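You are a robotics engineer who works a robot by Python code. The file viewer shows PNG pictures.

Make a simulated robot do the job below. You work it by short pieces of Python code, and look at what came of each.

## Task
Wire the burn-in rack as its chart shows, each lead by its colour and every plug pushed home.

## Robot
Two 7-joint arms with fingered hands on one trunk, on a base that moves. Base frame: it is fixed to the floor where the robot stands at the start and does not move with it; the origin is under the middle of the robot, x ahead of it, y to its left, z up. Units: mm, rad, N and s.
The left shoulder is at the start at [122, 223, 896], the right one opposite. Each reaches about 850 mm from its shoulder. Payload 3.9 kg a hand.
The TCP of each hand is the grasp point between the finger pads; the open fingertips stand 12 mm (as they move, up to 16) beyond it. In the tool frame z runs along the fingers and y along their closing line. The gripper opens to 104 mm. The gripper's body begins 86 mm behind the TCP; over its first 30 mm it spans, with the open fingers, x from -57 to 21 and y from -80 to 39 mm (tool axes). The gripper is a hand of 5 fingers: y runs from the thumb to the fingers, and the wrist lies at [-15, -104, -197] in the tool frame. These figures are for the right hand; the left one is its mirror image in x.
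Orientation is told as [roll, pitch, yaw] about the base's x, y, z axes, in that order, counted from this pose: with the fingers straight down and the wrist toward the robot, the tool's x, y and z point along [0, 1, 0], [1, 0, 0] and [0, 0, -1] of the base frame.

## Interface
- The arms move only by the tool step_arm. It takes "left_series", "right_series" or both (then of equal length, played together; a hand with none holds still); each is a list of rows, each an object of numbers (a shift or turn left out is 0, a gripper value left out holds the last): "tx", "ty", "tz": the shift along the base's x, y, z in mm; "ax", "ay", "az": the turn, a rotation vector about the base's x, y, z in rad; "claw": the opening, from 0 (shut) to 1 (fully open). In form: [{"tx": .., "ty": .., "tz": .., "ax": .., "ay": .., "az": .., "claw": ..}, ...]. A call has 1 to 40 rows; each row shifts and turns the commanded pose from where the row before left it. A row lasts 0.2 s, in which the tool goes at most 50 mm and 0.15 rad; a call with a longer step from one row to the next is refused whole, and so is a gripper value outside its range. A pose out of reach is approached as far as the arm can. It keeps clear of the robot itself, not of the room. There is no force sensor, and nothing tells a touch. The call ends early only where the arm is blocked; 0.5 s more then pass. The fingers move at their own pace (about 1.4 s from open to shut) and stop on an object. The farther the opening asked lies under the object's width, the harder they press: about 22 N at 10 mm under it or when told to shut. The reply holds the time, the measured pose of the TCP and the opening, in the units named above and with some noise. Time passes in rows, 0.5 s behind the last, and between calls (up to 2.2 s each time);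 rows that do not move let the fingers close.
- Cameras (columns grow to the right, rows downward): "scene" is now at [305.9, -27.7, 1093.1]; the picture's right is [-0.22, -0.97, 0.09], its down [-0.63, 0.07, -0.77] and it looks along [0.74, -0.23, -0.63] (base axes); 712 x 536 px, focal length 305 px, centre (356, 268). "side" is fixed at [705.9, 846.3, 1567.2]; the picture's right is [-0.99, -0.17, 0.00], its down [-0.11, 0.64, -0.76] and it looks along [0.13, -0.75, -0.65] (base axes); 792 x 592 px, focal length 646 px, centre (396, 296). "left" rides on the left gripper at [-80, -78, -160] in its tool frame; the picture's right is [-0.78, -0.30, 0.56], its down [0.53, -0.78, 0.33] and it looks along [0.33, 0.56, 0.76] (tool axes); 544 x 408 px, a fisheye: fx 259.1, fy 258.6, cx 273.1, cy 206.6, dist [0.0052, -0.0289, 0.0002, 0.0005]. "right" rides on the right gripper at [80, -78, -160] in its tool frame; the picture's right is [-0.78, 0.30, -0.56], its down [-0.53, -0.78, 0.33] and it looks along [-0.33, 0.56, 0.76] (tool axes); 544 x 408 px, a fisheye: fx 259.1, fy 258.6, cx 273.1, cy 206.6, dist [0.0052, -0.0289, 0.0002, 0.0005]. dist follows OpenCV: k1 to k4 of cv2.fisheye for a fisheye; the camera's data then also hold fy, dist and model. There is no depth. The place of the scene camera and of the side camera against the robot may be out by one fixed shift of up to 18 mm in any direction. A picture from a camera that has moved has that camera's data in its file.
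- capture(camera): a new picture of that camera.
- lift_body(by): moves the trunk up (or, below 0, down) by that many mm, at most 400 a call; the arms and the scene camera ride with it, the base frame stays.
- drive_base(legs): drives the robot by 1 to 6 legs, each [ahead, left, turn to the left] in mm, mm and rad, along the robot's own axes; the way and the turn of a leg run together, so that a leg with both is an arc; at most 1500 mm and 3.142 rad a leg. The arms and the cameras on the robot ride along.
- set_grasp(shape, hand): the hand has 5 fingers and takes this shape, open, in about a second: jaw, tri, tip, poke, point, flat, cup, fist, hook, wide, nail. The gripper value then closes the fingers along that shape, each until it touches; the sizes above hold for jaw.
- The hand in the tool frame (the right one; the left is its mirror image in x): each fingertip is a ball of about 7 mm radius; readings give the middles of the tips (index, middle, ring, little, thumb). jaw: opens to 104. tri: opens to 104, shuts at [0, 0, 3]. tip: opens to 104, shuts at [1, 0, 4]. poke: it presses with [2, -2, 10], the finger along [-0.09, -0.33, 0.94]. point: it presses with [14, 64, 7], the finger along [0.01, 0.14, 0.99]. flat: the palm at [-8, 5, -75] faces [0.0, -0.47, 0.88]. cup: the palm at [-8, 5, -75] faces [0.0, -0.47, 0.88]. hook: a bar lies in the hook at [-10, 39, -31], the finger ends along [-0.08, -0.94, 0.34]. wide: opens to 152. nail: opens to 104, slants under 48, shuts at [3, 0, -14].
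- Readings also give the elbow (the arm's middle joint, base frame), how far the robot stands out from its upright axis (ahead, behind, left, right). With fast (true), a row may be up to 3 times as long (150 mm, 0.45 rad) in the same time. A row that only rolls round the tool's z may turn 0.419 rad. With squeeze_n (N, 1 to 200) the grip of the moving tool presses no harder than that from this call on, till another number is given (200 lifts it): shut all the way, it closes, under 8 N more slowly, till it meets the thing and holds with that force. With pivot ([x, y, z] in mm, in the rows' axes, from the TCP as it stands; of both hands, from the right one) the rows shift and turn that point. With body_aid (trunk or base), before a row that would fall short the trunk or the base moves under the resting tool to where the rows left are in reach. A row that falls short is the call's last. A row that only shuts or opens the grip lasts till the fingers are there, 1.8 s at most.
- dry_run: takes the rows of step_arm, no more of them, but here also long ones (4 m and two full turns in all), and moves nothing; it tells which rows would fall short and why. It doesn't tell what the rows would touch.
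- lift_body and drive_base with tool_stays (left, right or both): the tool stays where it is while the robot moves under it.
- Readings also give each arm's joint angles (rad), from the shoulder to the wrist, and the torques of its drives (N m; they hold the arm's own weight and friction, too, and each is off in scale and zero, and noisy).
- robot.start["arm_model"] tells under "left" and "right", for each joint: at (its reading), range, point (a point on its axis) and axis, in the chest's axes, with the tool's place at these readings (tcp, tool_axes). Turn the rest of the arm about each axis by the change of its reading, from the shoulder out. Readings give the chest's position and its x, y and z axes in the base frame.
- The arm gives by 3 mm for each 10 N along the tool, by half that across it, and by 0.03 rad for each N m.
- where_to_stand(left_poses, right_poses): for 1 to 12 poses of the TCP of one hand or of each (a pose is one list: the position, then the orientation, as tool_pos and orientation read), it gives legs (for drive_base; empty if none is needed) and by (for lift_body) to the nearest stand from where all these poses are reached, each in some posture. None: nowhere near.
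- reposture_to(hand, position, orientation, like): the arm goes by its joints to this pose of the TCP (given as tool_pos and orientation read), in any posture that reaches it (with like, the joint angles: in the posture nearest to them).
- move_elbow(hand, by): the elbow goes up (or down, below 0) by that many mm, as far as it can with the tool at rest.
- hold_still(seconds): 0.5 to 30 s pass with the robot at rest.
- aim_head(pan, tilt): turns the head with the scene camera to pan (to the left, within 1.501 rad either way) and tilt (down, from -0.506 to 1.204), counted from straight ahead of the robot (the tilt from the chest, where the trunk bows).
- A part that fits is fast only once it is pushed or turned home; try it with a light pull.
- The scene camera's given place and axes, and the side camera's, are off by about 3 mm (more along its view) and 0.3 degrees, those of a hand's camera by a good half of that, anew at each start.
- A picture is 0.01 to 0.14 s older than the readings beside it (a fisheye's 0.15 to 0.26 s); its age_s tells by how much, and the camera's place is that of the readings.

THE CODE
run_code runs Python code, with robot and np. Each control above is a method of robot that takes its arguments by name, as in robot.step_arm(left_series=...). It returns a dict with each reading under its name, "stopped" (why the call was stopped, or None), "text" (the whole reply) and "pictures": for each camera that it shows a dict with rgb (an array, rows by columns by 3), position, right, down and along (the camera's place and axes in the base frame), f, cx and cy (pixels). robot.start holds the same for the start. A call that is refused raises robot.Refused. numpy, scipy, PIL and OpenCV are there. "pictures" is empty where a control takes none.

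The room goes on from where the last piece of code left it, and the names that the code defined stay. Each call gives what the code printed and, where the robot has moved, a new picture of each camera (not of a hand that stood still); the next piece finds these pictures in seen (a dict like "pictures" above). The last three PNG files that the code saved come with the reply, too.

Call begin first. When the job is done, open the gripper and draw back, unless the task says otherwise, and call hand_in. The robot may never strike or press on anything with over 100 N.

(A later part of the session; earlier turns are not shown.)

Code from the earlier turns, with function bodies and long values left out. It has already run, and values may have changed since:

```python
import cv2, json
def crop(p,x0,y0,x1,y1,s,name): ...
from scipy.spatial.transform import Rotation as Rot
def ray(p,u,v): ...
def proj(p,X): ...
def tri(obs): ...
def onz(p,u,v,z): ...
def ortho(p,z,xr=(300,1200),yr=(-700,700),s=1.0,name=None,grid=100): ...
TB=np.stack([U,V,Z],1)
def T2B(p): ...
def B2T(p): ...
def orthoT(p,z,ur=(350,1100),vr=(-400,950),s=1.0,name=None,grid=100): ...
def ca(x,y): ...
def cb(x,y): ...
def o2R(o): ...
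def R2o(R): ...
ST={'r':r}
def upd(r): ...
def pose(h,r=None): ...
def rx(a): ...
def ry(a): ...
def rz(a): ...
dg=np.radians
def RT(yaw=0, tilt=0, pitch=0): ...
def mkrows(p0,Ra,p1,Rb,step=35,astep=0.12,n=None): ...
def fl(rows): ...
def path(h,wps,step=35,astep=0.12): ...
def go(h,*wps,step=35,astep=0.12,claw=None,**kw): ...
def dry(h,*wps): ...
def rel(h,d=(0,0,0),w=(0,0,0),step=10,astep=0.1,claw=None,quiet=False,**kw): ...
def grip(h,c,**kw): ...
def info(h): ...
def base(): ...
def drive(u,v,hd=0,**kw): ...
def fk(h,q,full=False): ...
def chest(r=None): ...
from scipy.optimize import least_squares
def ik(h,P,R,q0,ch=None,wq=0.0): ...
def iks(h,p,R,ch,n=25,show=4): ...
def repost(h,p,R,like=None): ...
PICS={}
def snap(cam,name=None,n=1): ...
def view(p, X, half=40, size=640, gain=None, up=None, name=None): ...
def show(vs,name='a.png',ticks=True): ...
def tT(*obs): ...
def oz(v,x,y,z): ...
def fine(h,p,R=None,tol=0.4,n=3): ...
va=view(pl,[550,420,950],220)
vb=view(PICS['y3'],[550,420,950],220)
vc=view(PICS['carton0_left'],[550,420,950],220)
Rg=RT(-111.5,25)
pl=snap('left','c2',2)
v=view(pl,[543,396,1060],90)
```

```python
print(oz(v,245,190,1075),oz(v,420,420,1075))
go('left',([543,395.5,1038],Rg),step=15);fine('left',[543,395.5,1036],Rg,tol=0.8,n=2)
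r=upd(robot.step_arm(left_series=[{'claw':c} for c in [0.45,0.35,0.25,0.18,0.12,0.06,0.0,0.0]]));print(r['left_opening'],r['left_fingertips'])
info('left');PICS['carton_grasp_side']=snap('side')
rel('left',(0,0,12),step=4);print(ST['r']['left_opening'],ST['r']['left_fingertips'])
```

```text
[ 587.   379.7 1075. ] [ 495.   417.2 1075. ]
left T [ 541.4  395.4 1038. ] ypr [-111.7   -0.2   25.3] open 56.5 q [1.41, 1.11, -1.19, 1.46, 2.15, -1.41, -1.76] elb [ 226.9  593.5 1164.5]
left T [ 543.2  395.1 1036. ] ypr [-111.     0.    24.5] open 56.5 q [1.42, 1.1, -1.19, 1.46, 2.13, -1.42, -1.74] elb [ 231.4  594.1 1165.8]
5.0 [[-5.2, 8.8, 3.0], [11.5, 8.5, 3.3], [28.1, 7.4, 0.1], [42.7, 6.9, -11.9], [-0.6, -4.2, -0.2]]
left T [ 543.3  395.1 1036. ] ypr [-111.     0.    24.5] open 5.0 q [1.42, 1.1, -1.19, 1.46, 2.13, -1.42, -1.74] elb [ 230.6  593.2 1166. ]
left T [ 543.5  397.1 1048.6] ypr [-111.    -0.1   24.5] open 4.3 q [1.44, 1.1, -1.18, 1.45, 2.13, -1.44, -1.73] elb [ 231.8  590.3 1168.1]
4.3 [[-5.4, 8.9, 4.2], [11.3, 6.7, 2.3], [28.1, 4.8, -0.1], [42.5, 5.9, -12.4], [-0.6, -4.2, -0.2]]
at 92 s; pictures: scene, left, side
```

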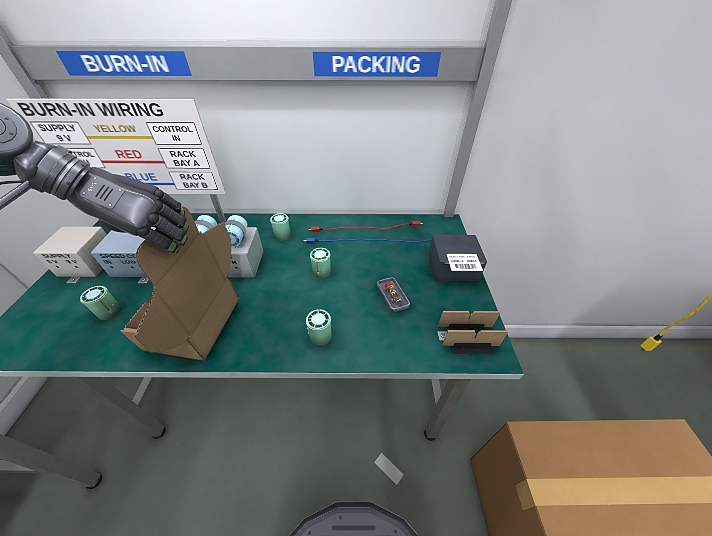

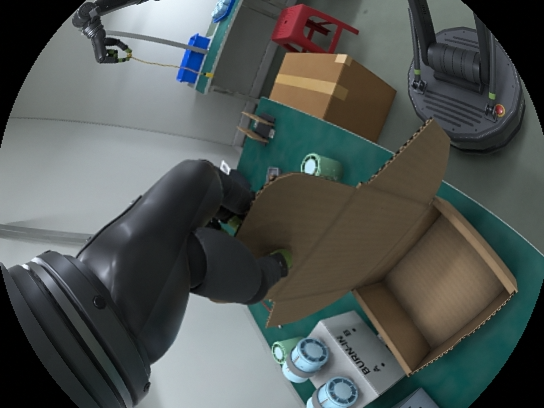

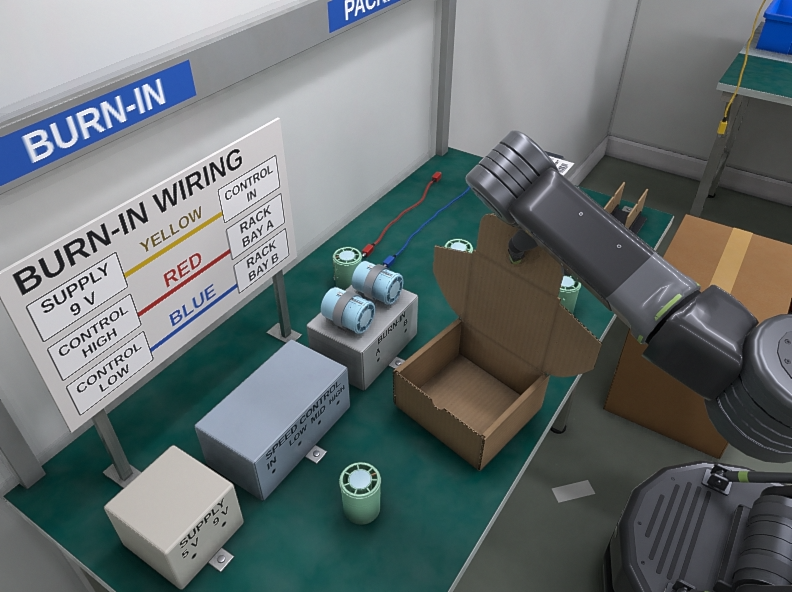

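```python
rel('left',(-10,0,110),step=12);print(ST['r']['left_opening'],ST['r']['left_fingertips'])
ps=snap('side');pl=snap('left');ph=snap('scene')
va=view(ps,[550,450,1000],200);vb=view(pl,[550,450,1000],200);vc=view(ph,[550,450,1000],200);show([va,vb],'a.png');show([vc],'b.png')
```

```text
left T [ 534.5  396.2 1159. ] ypr [-111.    -0.1   24.5] open 3.2 q [1.67, 1.04, -1.14, 1.38, 2.17, -1.64, -1.57] elb [ 247.9  583.7 1204.3]
3.2 [[-5.4, 8.9, 4.2], [11.5, 8.3, 3.0], [28.5, 6.0, 0.1], [42.5, 5.9, -12.4], [-0.6, -4.2, -0.2]]
at 95 s; pictures: scene, left, side, a.png, b.png
```

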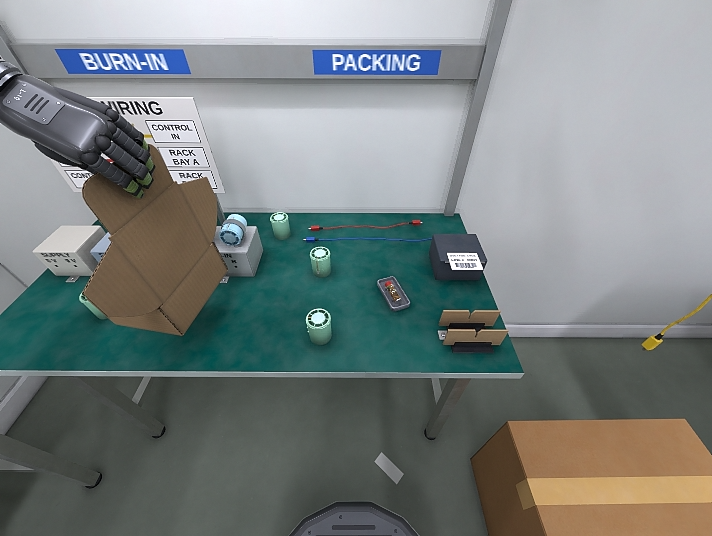

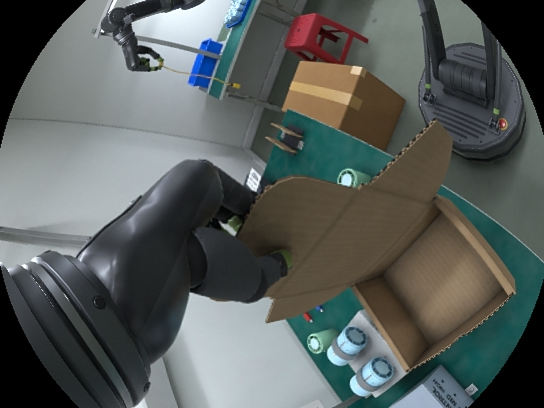

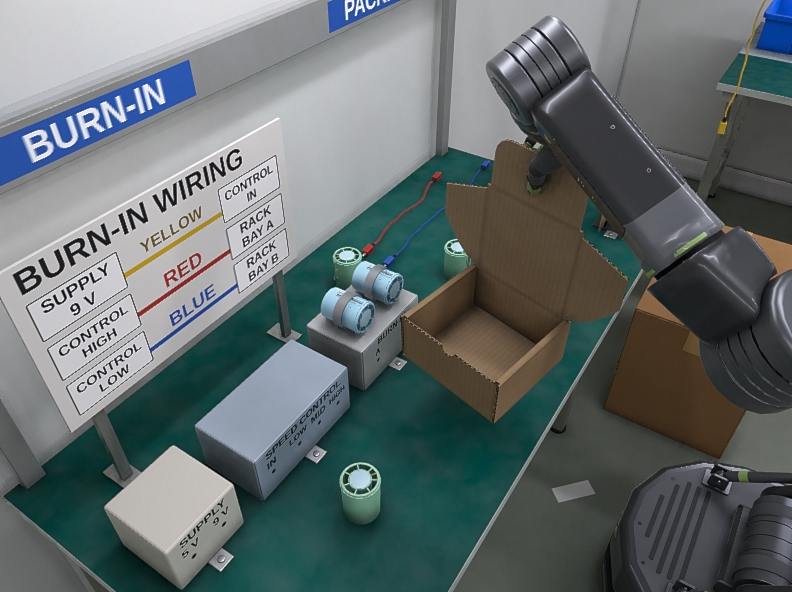

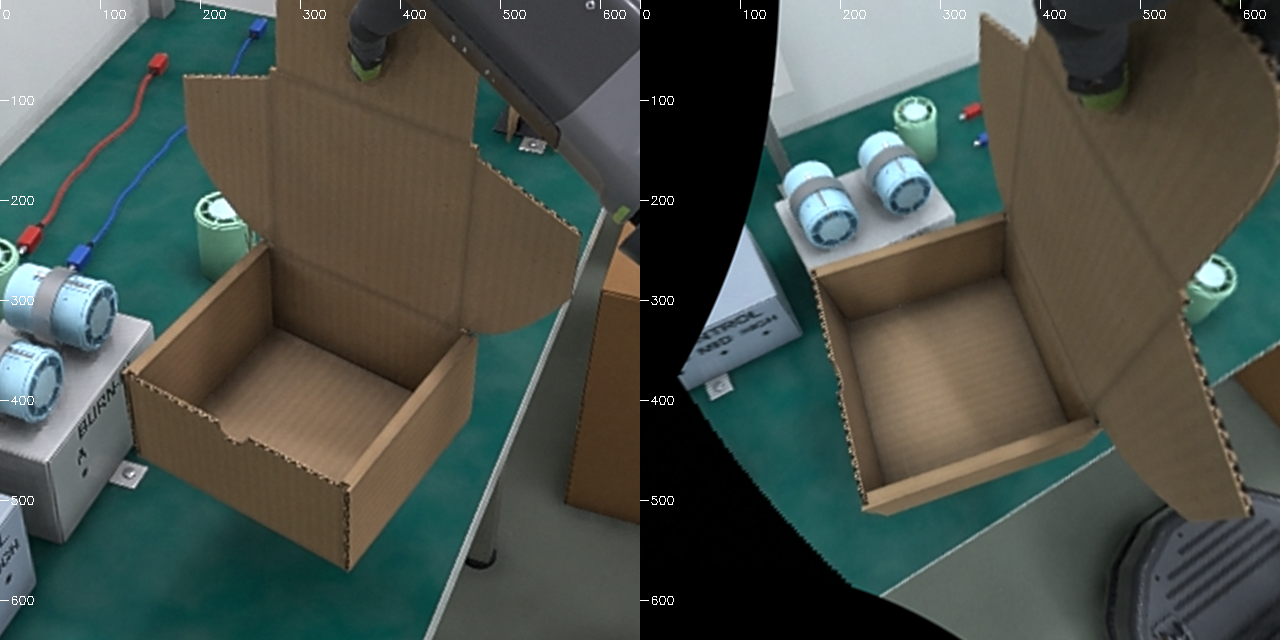

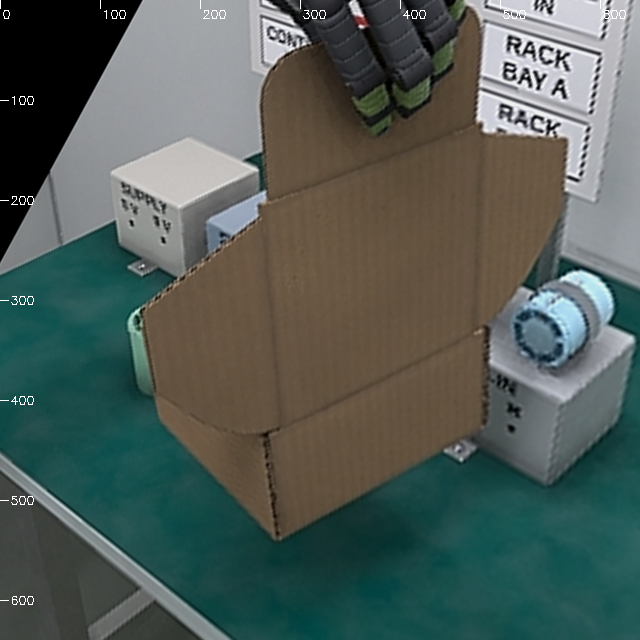

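```python
CM={'nh':(-84,0,78),'fh':(84,0,78),'nlt':(-84,151,78),'flt':(84,151,78),'nlb':(-84,151,0),'flb':(84,151,0),'nb':(-84,0,0),'fb':(84,0,0),'ff':(140,0,190),'nf':(-140,0,190),'nfo':(-72,0,221),'ffo':(72,0,221)}
def shifted(v,s):
    w=dict(v);w['position']=v['position']-T2B(s);return w
def fitcarton(obs,x0):
    def f(x):
        Rm=Rot.from_euler('ZYX',x[3:],degrees=True).as_matrix()
        return np.concatenate([proj(v,T2B(Rm@np.array(CM[k])+x[:3]))-np.array(uv) for v,k,uv in obs])
    s=least_squares(f,x0,loss='soft_l1',f_scale=3);return s.x,np.abs(s.fun).mean()
sh=(4,6,6)
A=shifted(va,sh);Cc=shifted(vc,sh)
obs=[(A,'nh',(472,335)),(A,'fh',(265,241)),(A,'nlt',(346,486)),(A,'flt',(126,372)),(A,'nlb',(349,571)),(A,'nb',(471,413)),(A,'ff',(184,76)),(A,'nf',(580,232)),(A,'nfo',(474,145)),
(vb,'nh',(460,425)),(vb,'fh',(364,212)),(vb,'nlt',(225,505)),(vb,'flt',(172,270)),(vb,'ff',(342,14)),(vb,'nf',(610,517)),(vb,'nfo',(545,292)),
(Cc,'nh',(266,434)),(Cc,'fh',(487,326)),(Cc,'nb',(277,540)),(Cc,'fb',(486,428)),(Cc,'ff',(566,139)),(Cc,'nf',(141,310)),(Cc,'nfo',(261,207))]
x,e=fitcarton(obs,[535,395,900,-10,0,0]);print(x,e)
P,Q=pose('left');Rc=TB@Rot.from_euler('ZYX',x[3:],degrees=True).as_matrix();Pc=T2B(x[:3])
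Rrel=Rc.T@Q;Prel=Rc.T@(P-Pc);print(Prel)
def hand_for_carton(p,yaw):
    Rc=TB@rz(dg(yaw));return B2T(T2B(p)+Rc@Prel),Rc@Rrel
print(hand_for_carton([503,-62,780.5],0)[0])
print(dry('left',hand_for_carton([510,380,905],0),hand_for_carton([503,-62,905],0),hand_for_carton([503,-62,780],0)))
```

```text
[537.9 380.7 904.2 -12.1  -1.6  -3.3] 2.709480960032692
[  0.7  -0.3 255.3]
[ 503.7  -62.3 1035.8]
every row is in reach
left fingertips at the last pose, as now bent (base frame): [[429.0, -264.0, 1028.0], [441.0, -271.0, 1035.0], [454.0, -277.0, 1044.0], [462.0, -283.0, 1062.0], [439.0, -255.0, 1034.0]]
at 95 s; pictures: scene, side
```

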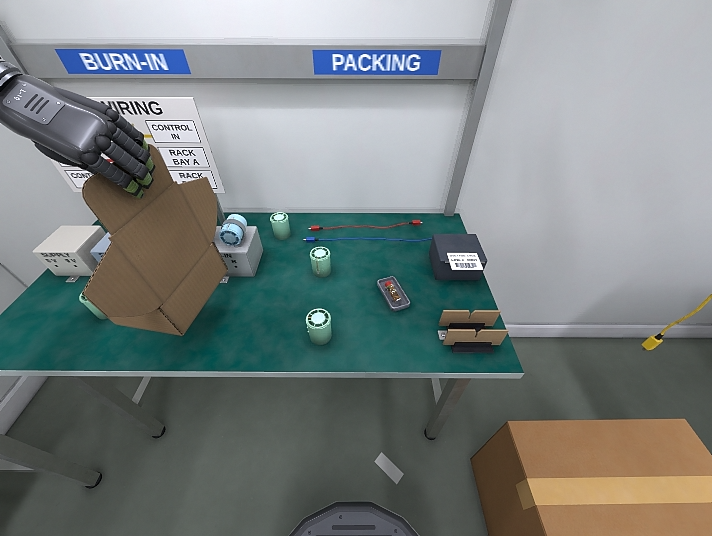

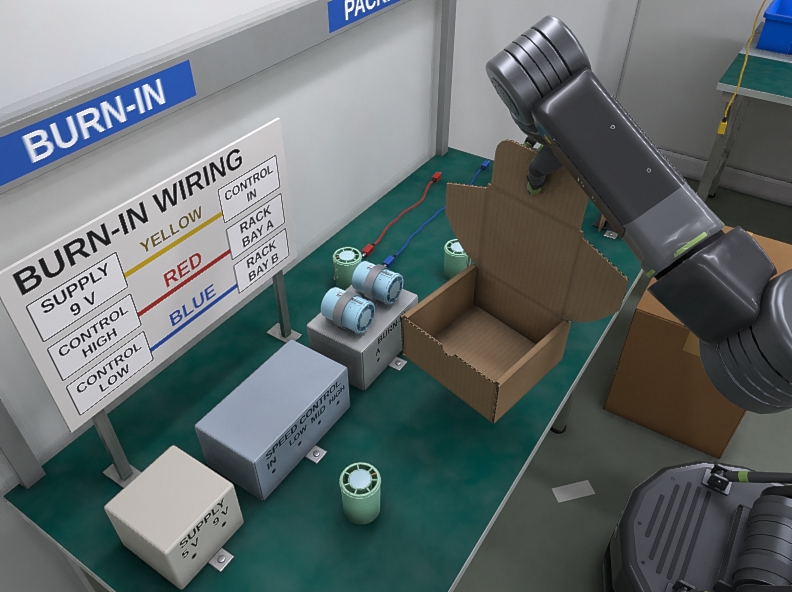

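```python
go('left',hand_for_carton([510,380,905],0),hand_for_carton([503,-62,905],0),step=18,astep=0.05)
go('left',hand_for_carton([503,-62,860],0),step=12)
ps=snap('side');pl=snap('left');ph=snap('scene')
va=view(ps,[520,20,880],200);vb=view(pl,[520,20,880],200);vc=view(ph,[520,20,880],200);show([va,vb],'a.png');show([vc],'b.png')
```

```text
left T [ 504.5  -62.3 1158.6] ypr [-99.3   3.2  22.7] open 1.9 q [1.88, 0.11, -1.38, 1.43, 1.71, -1.13, -0.49] elb [ 380.8  326.6 1274.2]
left T [ 501.3  -62.8 1115.7] ypr [-99.    3.1  22.2] open 1.7 q [1.81, 0.13, -1.42, 1.5, 1.64, -1.07, -0.44] elb [ 387.4  331.9 1250.8]
at 103 s; pictures: scene, left, side, a.png, b.png
```

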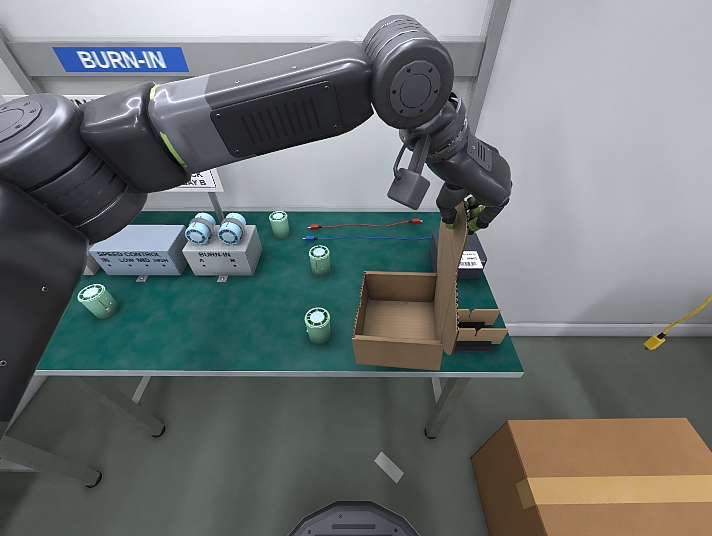

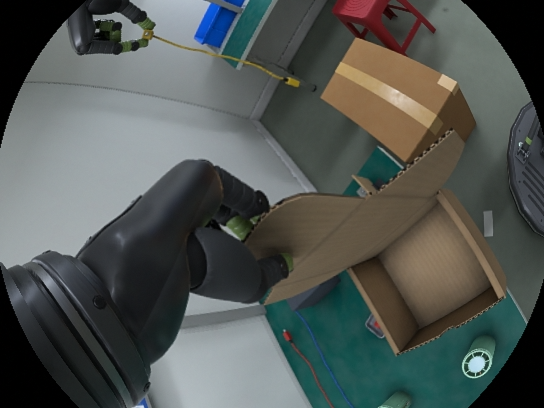

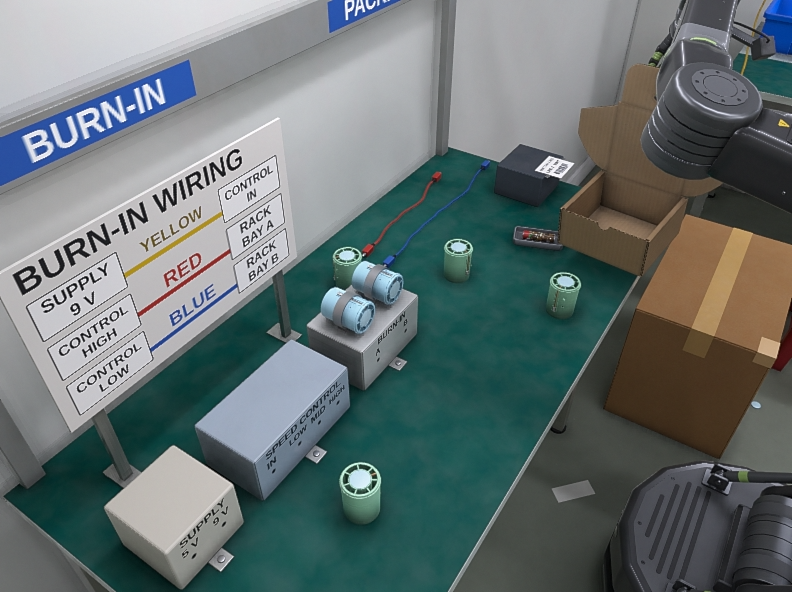

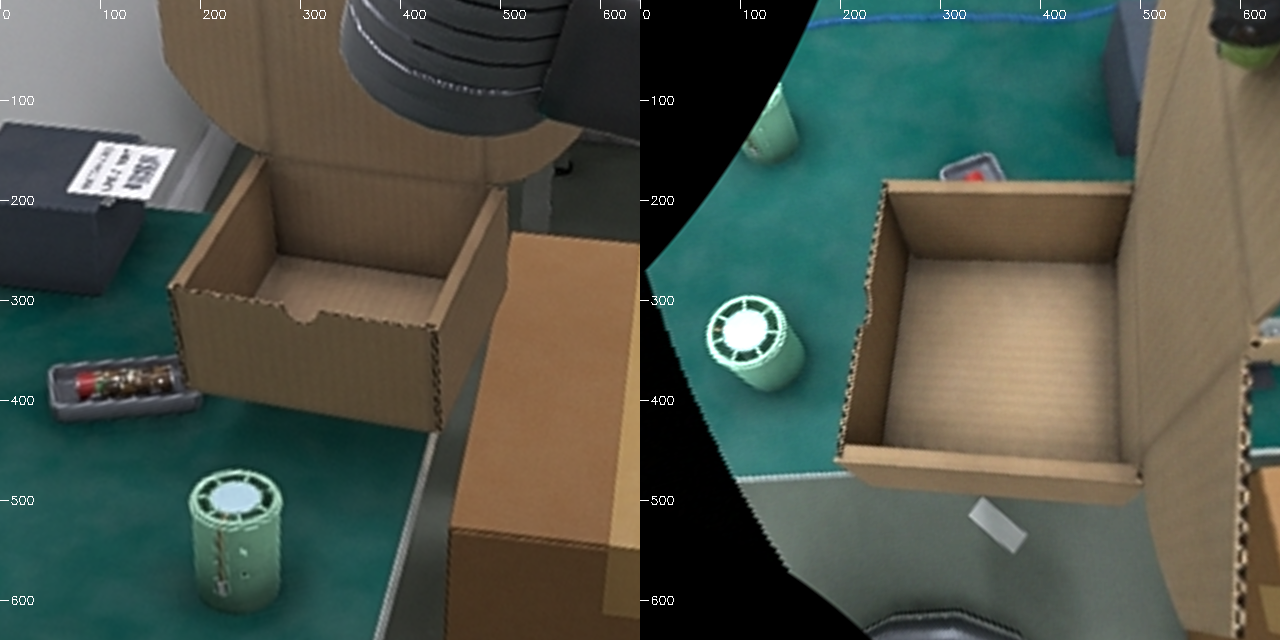

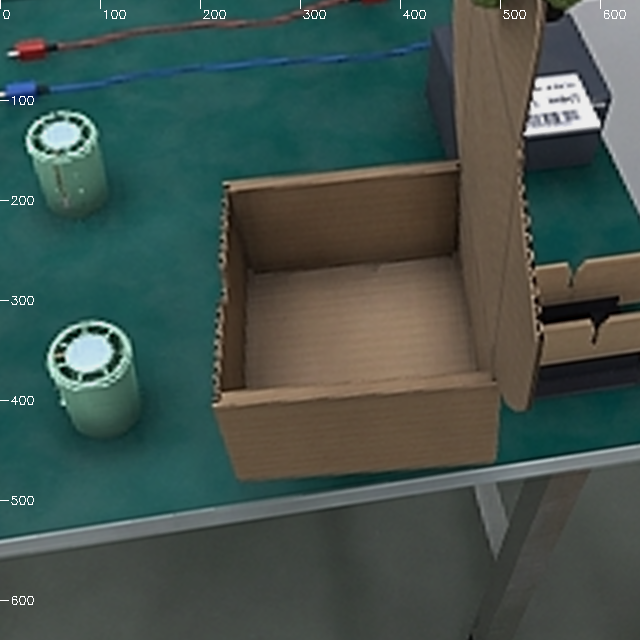

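```python
A=shifted(va,sh);Cc=shifted(vc,sh)
obs=[(A,'nh',(504,186)),(A,'fh',(256,153)),(A,'nlt',(437,326)),(A,'flt',(170,285)),(A,'nlb',(438,431)),(A,'flb',(186,387)),(A,'nb',(506,284)),
(vb,'nh',(502,482)),(vb,'fh',(494,183)),(vb,'nlt',(196,461)),(vb,'flt',(244,181)),(vb,'nb',(486,504)),
(Cc,'nh',(497,384)),(Cc,'fh',(459,159)),(Cc,'nb',(496,460)),(Cc,'nlb',(237,479)),(Cc,'nlt',(213,403)),(Cc,'flt',(225,181))]
x,e=fitcarton(obs,[503,-62,860,0,0,0]);print(x,e)
P,Q=pose('left');Rc=TB@Rot.from_euler('ZYX',x[3:],degrees=True).as_matrix();Pc=T2B(x[:3])
Rrel=Rc.T@Q;Prel=Rc.T@(P-Pc);print(Prel,ST['r']['left_fingertips'])
print(hand_for_carton([503,-62,780.5],0)[0])
```

```text
[490.9 -81.4 859.8  -8.1   2.1  -5.8] 2.0123611132384602
[ -1.8  -6.  256.7] [[-8.8, 5.4, 3.8], [11.7, 7.2, 3.2], [27.9, 6.3, 0.7], [43.2, 5.1, -12.1], [0.2, -6.2, 1.8]]
[ 501.2  -68.  1037.2]
at 103 s; pictures: none, as the robot has not moved
```

```python
go('left',hand_for_carton([500,-62,850],-2),hand_for_carton([500,-62,812],-2),step=10,astep=0.04)
ps=snap('side');pl=snap('left');ph=snap('scene')
va=view(ps,[520,20,840],200);vb=view(pl,[520,20,840],200);vc=view(ph,[520,20,840],200)
def drawcarton(v,x,col=(255,0,255)):
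    Rm=Rot.from_euler('ZYX',x[3:],degrees=True).as_matrix();im=v['rgb']
    for k,q in CM.items():
        uv=proj(v,T2B(Rm@np.array(q)+np.array(x[:3])));cv2.circle(im,(int(uv[0]),int(uv[1])),3,col,-1)
x=[500,-62,812,-2,0,0]
drawcarton(shifted(va,sh),x);drawcarton(vb,x);drawcarton(shifted(vc,sh),x)
show([va,vb],'a.png');show([vc],'b.png');print(ST['r']['left_fingertips'])
```

```text
left T [ 499.1  -69.1 1068.3] ypr [-92.6   8.5  24.4] open 2.3 q [1.84, 0.07, -1.56, 1.55, 1.5, -1.04, -0.23] elb [ 387.1  311.7 1256.6]
[[-4.2, 7.0, 3.0], [10.9, 7.2, 3.3], [27.3, 5.3, -0.2], [43.2, 5.1, -12.1], [1.2, -6.8, 2.7]]
at 105 s; pictures: scene, left, side, a.png, b.png
```

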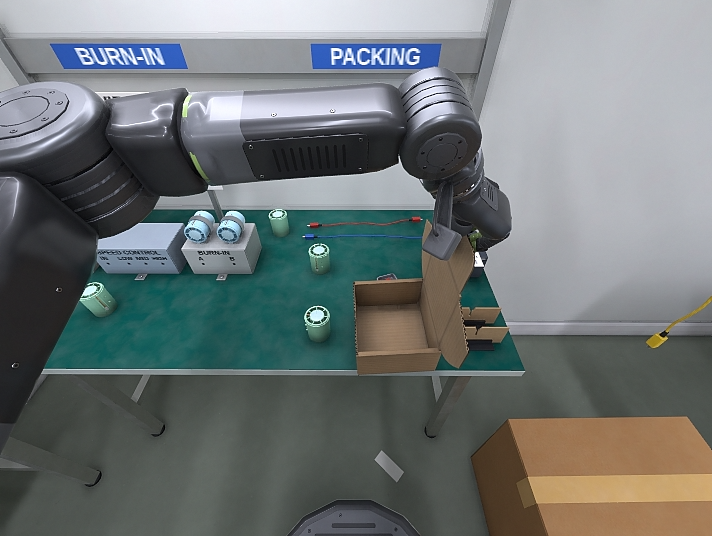

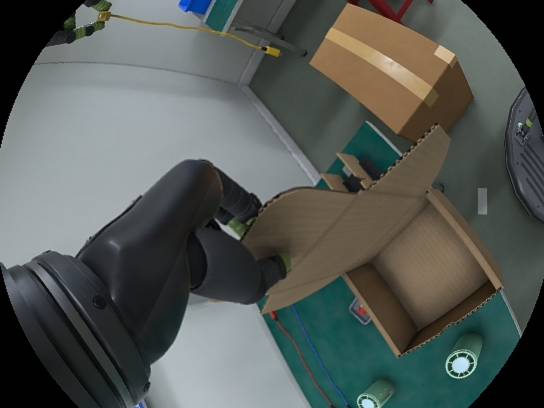

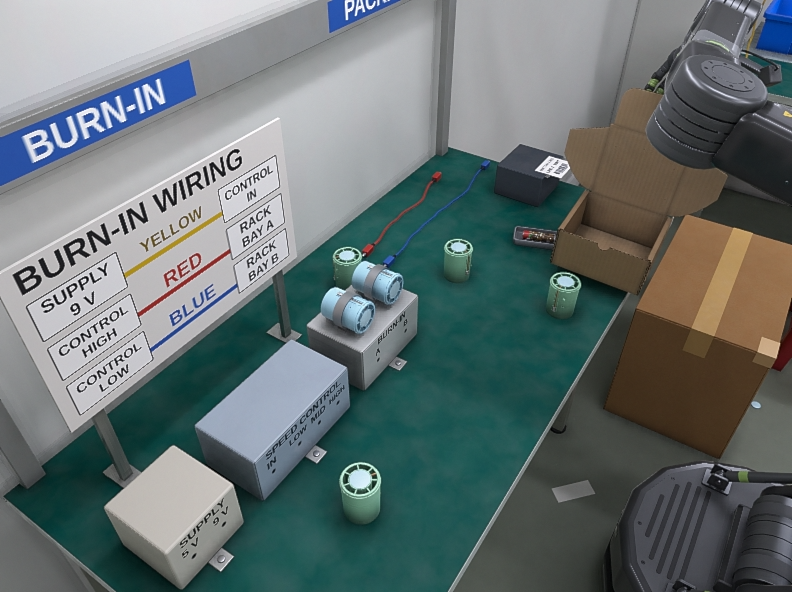

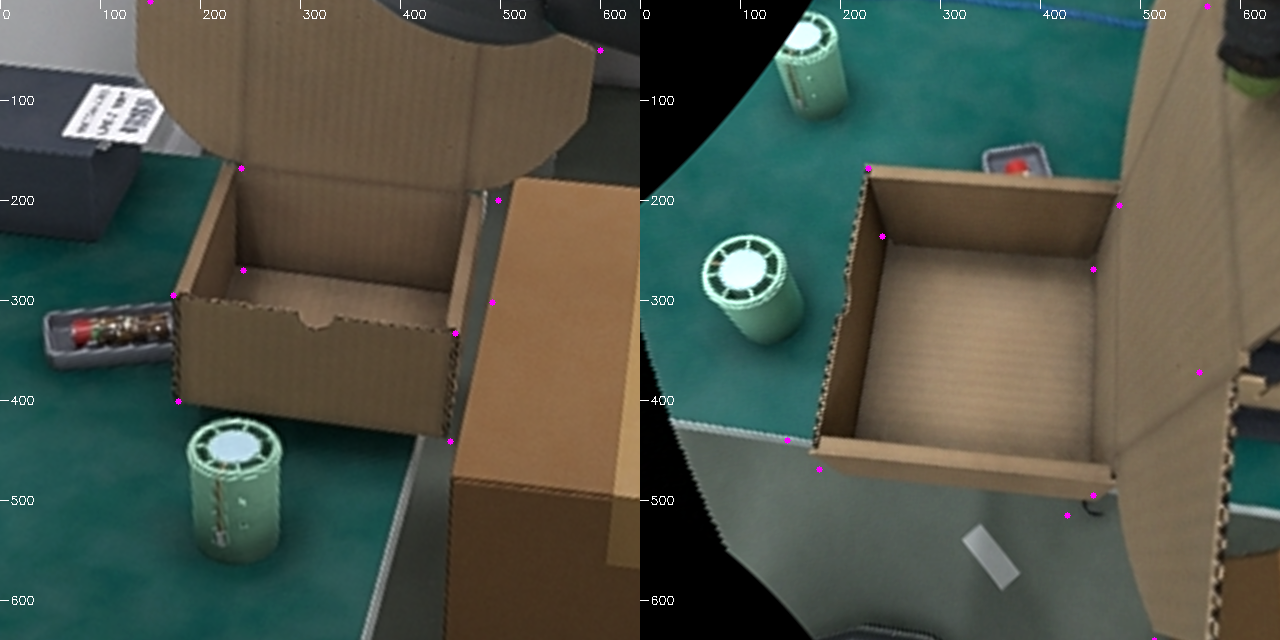

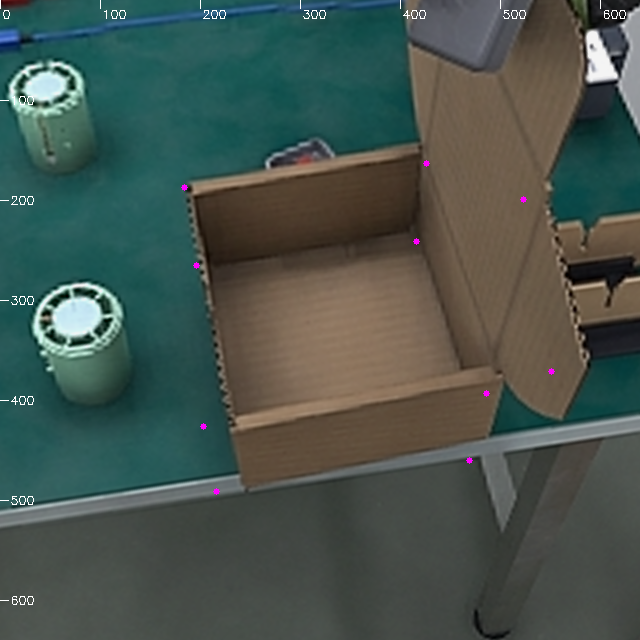

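```python
rel('left',(-6,0,-15),step=6)
for i in range(6):
    r=rel('left',(0,0,-3),quiet=True);print(B2T(r['left_tool_pos']),r['left_joint torques'])
```

```text
left T [ 492.5  -68.5 1054. ] ypr [-92.6   8.5  24.4] open 2.3 q [1.81, 0.07, -1.59, 1.58, 1.45, -1.02, -0.19] elb [ 388.4  310.8 1247.5]
[ 493.4  -67.8 1051.2] [13.87, 2.51, 8.25, -0.31, -0.38, 0.73, -0.01]
[ 493.3  -66.7 1049.4] [13.69, 1.49, 8.14, -0.47, -0.37, 0.73, -0.02]
[ 493.2  -68.9 1046.9] [13.8, 1.55, 8.27, -0.38, -0.31, 0.7, -0.02]
[ 492.1  -68.5 1041.8] [13.58, 1.46, 8.07, -0.48, -0.34, 0.64, -0.03]
[ 492.8  -68.  1040.4] [13.58, 2.47, 7.86, -0.09, -0.29, 0.58, 0.0]
[ 492.7  -66.8 1037.6] [12.1, 1.54, 6.86, 0.2, 0.02, 0.4, 0.05]
at 110 s; pictures: scene, left, side
```

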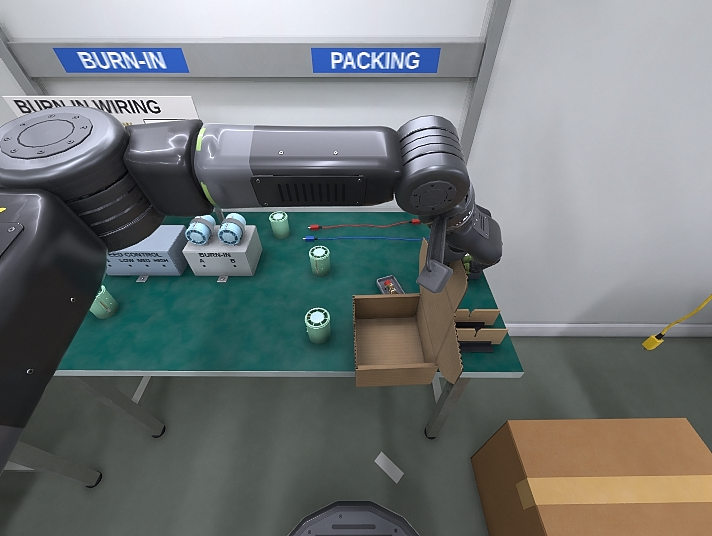

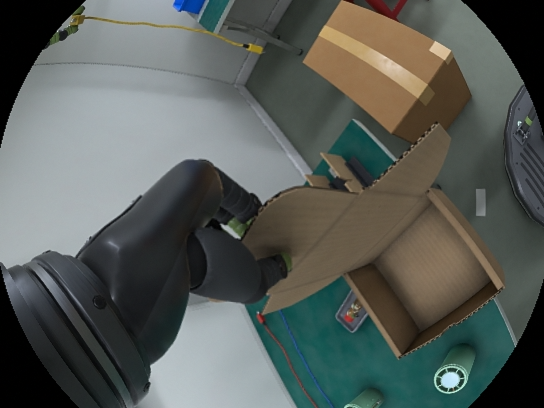

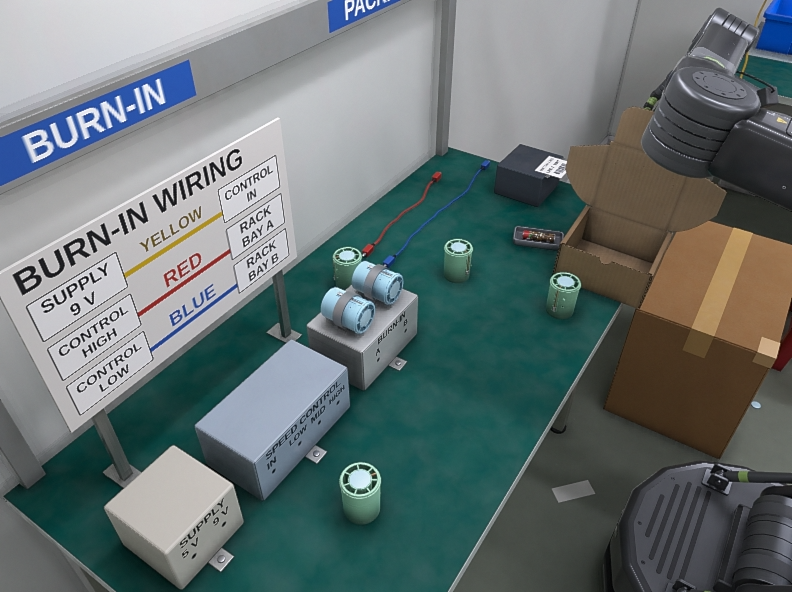

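```python
r=upd(robot.step_arm(left_series=[{'claw':c} for c in [0.06,0.12,0.2,0.3,0.45,0.55]]))
rel('left',(0,0,100),step=20)
```

```text
left T [ 493.5  -68.3 1136.6] ypr [-92.6   9.1  24.4] open 55.1 q [1.92, 0.05, -1.47, 1.49, 1.59, -1.15, -0.28] elb [ 379.7  309.2 1289.9]
at 115 s; pictures: scene, left, side
```

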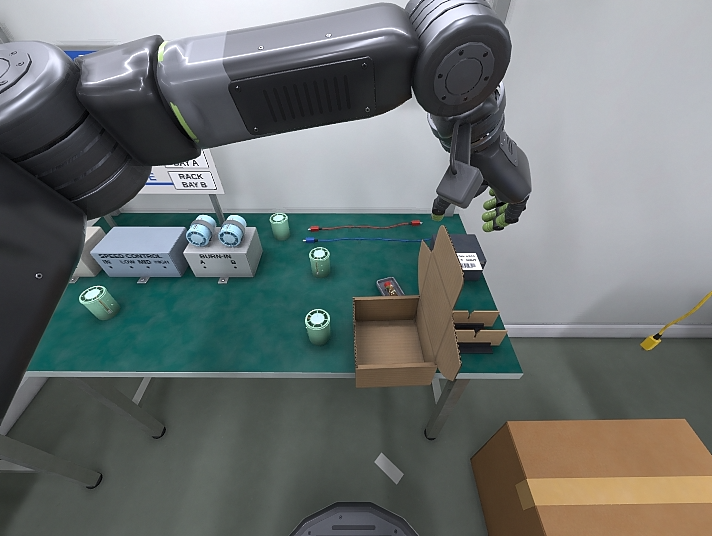

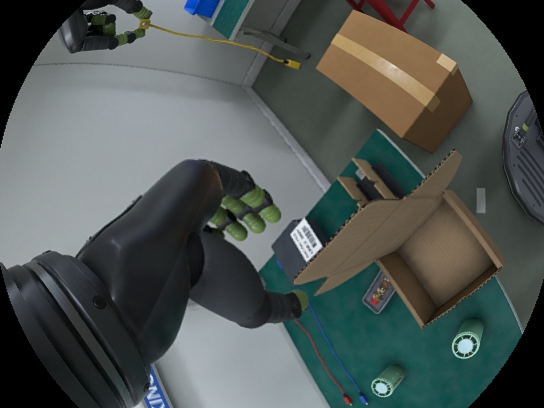

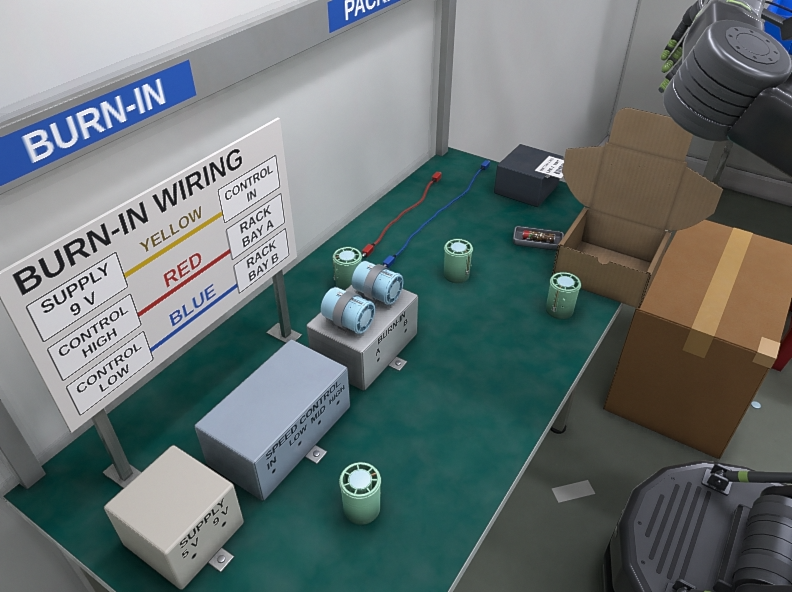

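```python
PICS['parked_left']=seen['left'];PICS['parked_side']=seen['side']
go('left',([480,100,1170],RT(-80,20)),([440,300,1120],RT(-50,15)))
print(dry('right',([300,-350,1230],RT(20,-20))))
go('right',([300,-350,1230],RT(20,-20)),step=15)
drive(0,88,0)
```

```text
left T [ 440.1  300.2 1120.7] ypr [-49.8   0.   15. ] open 55.2 q [1.89, 1.2, -1.41, 2.25, 1.57, -1.24, 0.16] elb [ 195.3  605.9 1229.6]
every row is in reach
right fingertips at the last pose, as now bent (base frame): [[144.0, -440.0, 1225.0], [134.0, -427.0, 1288.0], [131.0, -440.0, 1300.0], [130.0, -450.0, 1309.0], [122.0, -439.0, 1226.0]]
right T [ 298.4 -349.  1230.4] ypr [ 19.8  -0.1 -19.5] open 8.9 q [1.94, 1.7, -0.85, 2.17, 1.77, -1.86, 0.04] elb [  42.1 -466.3 1187.8]
base T [-0.8 87.6] hdg 0.4 chest [ -22.1   85.7 1184.9] [-298.0, 93.0] [453.0, 369.0, 587.0, 619.0]
at 123 s; pictures: scene, right, left, side
```

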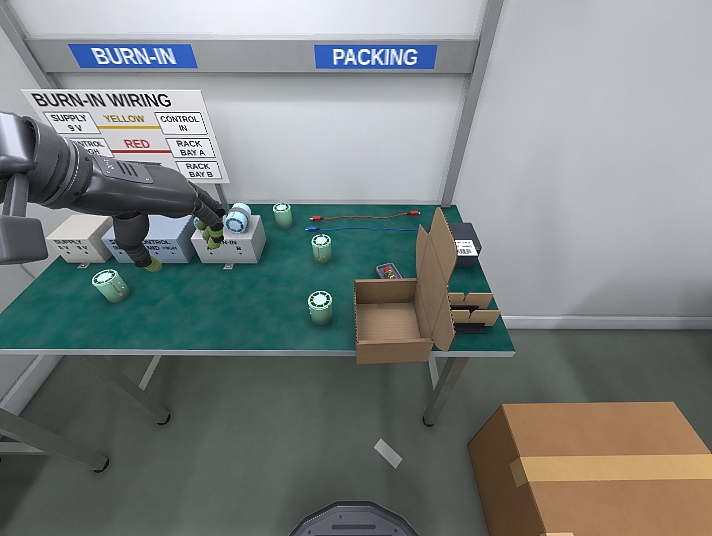

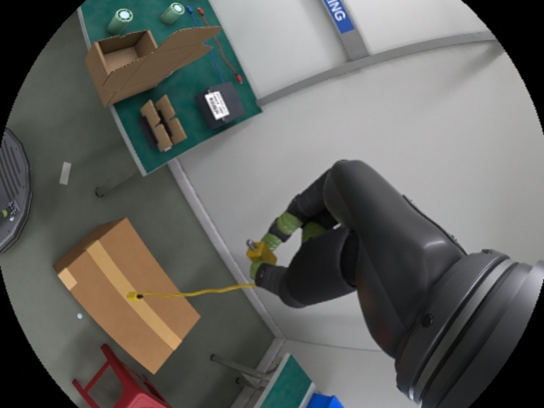

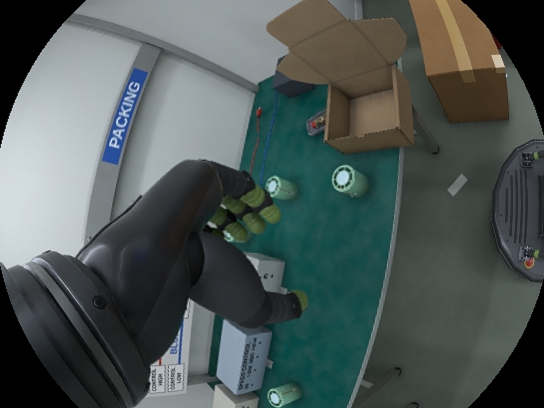

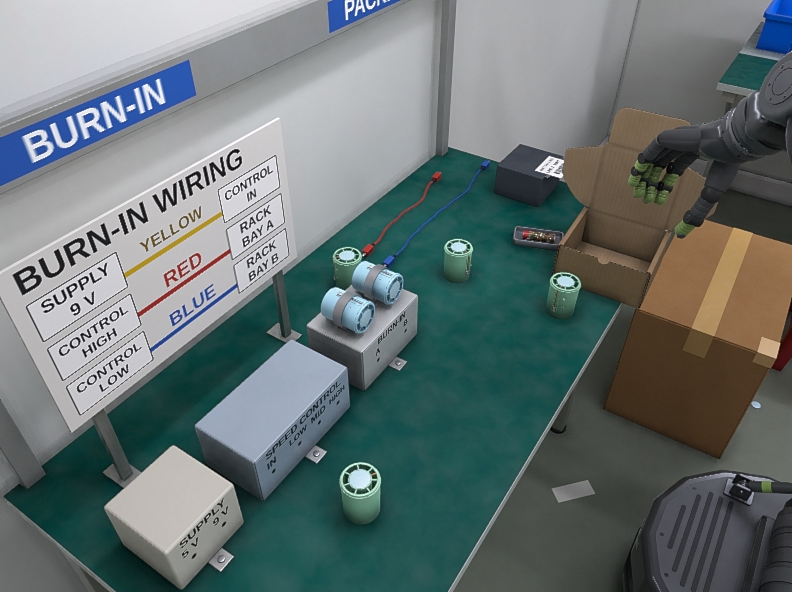

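```python
drive(0,570,0)
print(dry('right',([330,300,1240],RT(20,-20)),([440,380,1240],RT(10,-20))))
go('right',([330,300,1240],RT(20,-20)),([440,380,1240],RT(10,-20)),step=15)
info('left')
```

```text
base T [  2.4 568.3] hdg -0.2 chest [ -17.2  565.8 1183.9] [-299.0, 93.0] [453.0, 369.0, 585.0, 621.0]
every row is in reach
right fingertips at the last pose, as now bent (base frame): [[564.0, 172.0, 1236.0], [557.0, 187.0, 1299.0], [552.0, 175.0, 1311.0], [548.0, 166.0, 1320.0], [543.0, 176.0, 1238.0]]
right T [ 439.7  383.  1241.6] ypr [ 10.2  -0.1 -20.3] open 9.8 q [2.19, 0.71, -1.44, 1.9, 1.44, -1.8, 0.81] elb [ 239.7  146.5 1328.8]
left T [ 396.2  782.1 1120.1] ypr [-50.1  -0.1  15. ] open 55.2 q [1.98, 1.2, -1.49, 2.24, 1.59, -1.23, 0.15] elb [ 150.4 1088.9 1232.7]
at 136 s; pictures: scene, right, left, side
```

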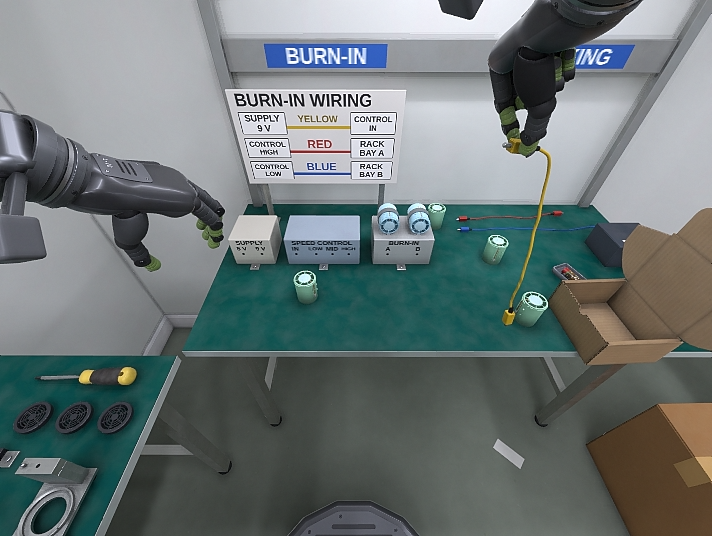

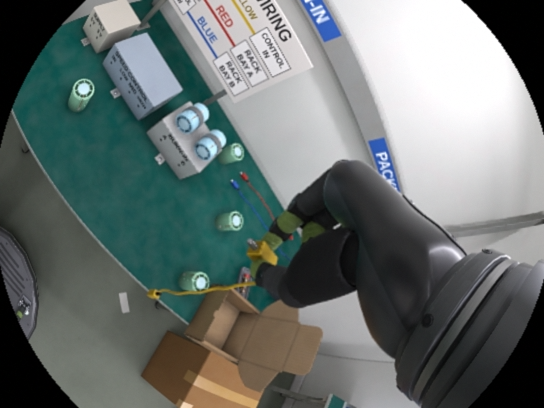

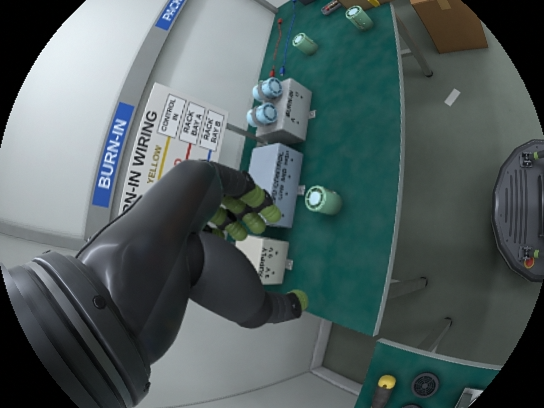

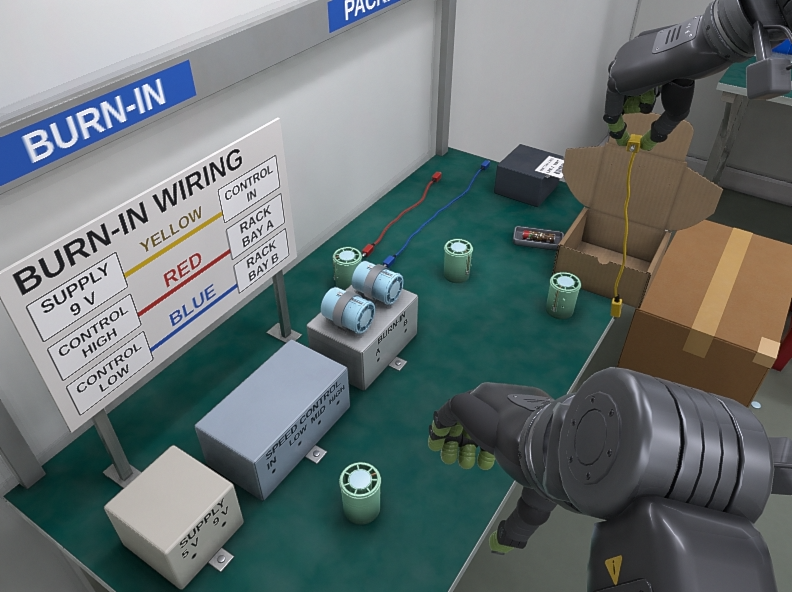

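```python
go('left',([400,850,1080],RT(-50,15)))
drive(80,568,0)
Rl=RT(0,-20)
wp=[([535,320,1200],Rl),([535,320,1140],Rl),([535,370,1110],Rl),([535,440,1050],Rl),([535,510,970],Rl),([535,570,885],Rl),([535,605,830],Rl)]
print(dry('right',*wp))
go('right',wp[0],step=12);upd(robot.hold_still(seconds=2))
go('right',*wp[1:4],step=12)
```

```text
left T [ 399.6  846.9 1079.7] ypr [-50.1  -0.1  14.9] open 55.2 q [1.87, 1.41, -1.51, 2.23, 1.59, -1.14, -0.09] elb [  95.2 1109.4 1200.4]
base T [ 79.3 563. ] hdg -0.2 chest [  63.8  568.  1182.7] [-298.0, 94.0] [478.0, 368.0, 612.0, 487.0]
every row is in reach
right fingertips at the last pose, as now bent (base frame): [[739.0, 337.0, 827.0], [733.0, 354.0, 889.0], [726.0, 342.0, 901.0], [721.0, 334.0, 910.0], [718.0, 346.0, 827.0]]
right T [ 532.9  320.  1200.4] ypr [  0.3   0.1 -20.2] open 9.8 q [2.12, 0.84, -1.5, 1.94, 1.32, -1.8, 0.86] elb [ 301.7  114.3 1298.4]
right T [ 533.8  439.2 1049.3] ypr [ -0.2   0.2 -19.9] open 9.8 q [1.86, 0.55, -1.66, 2.04, 1.11, -1.75, 1.32] elb [ 382.9  192.5 1252.7]
at 152 s; pictures: scene, right, left, side
```

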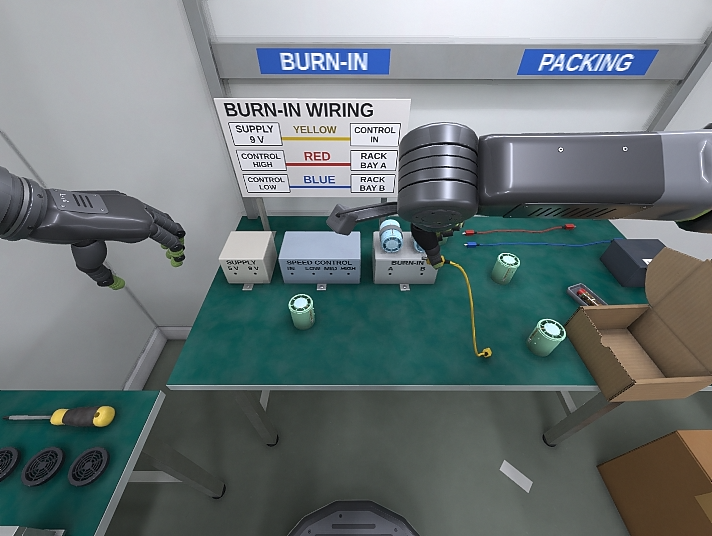

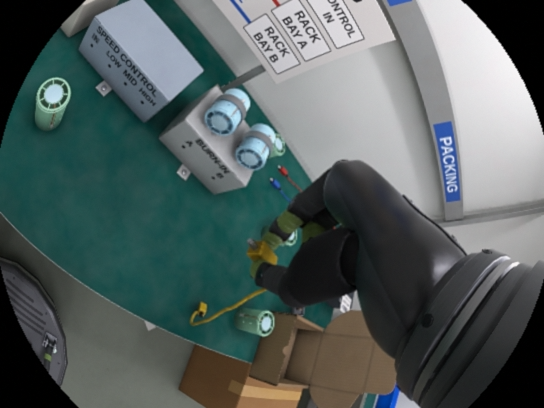

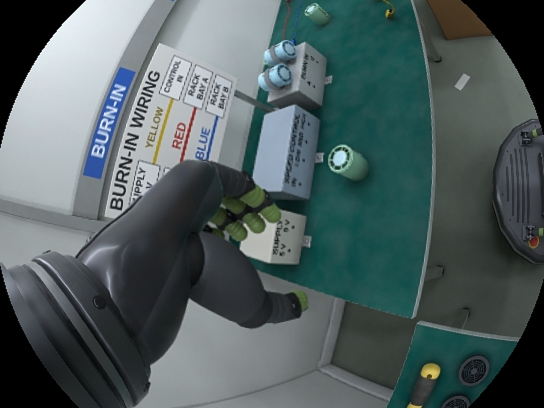

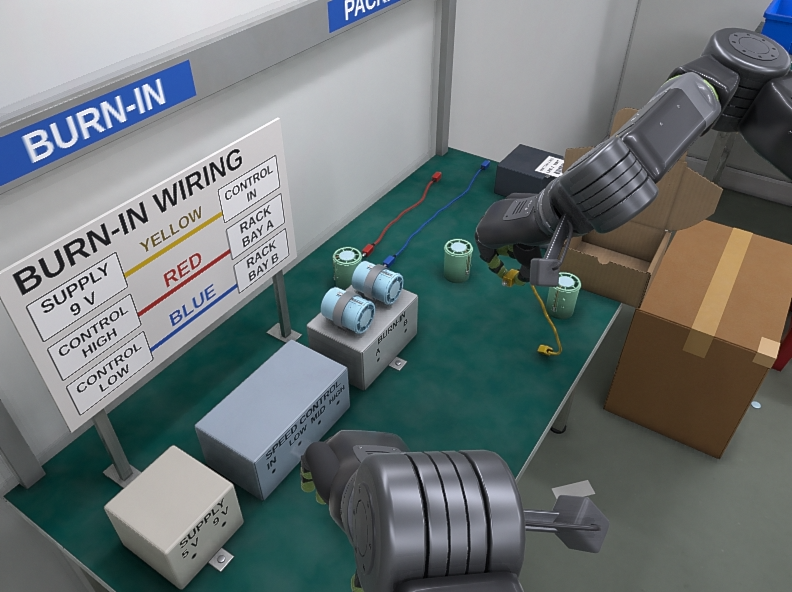

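```python
go('right',*wp[4:],step=12)
```

```text
right T [535.9 604.7 829.8] ypr [ -0.2  -0.2 -20.1] open 7.2 q [1.43, -0.02, -1.89, 1.53, 0.77, -1.61, 1.59] elb [ 421.5  371.1 1119.9]
at 158 s; pictures: scene, right, side
```

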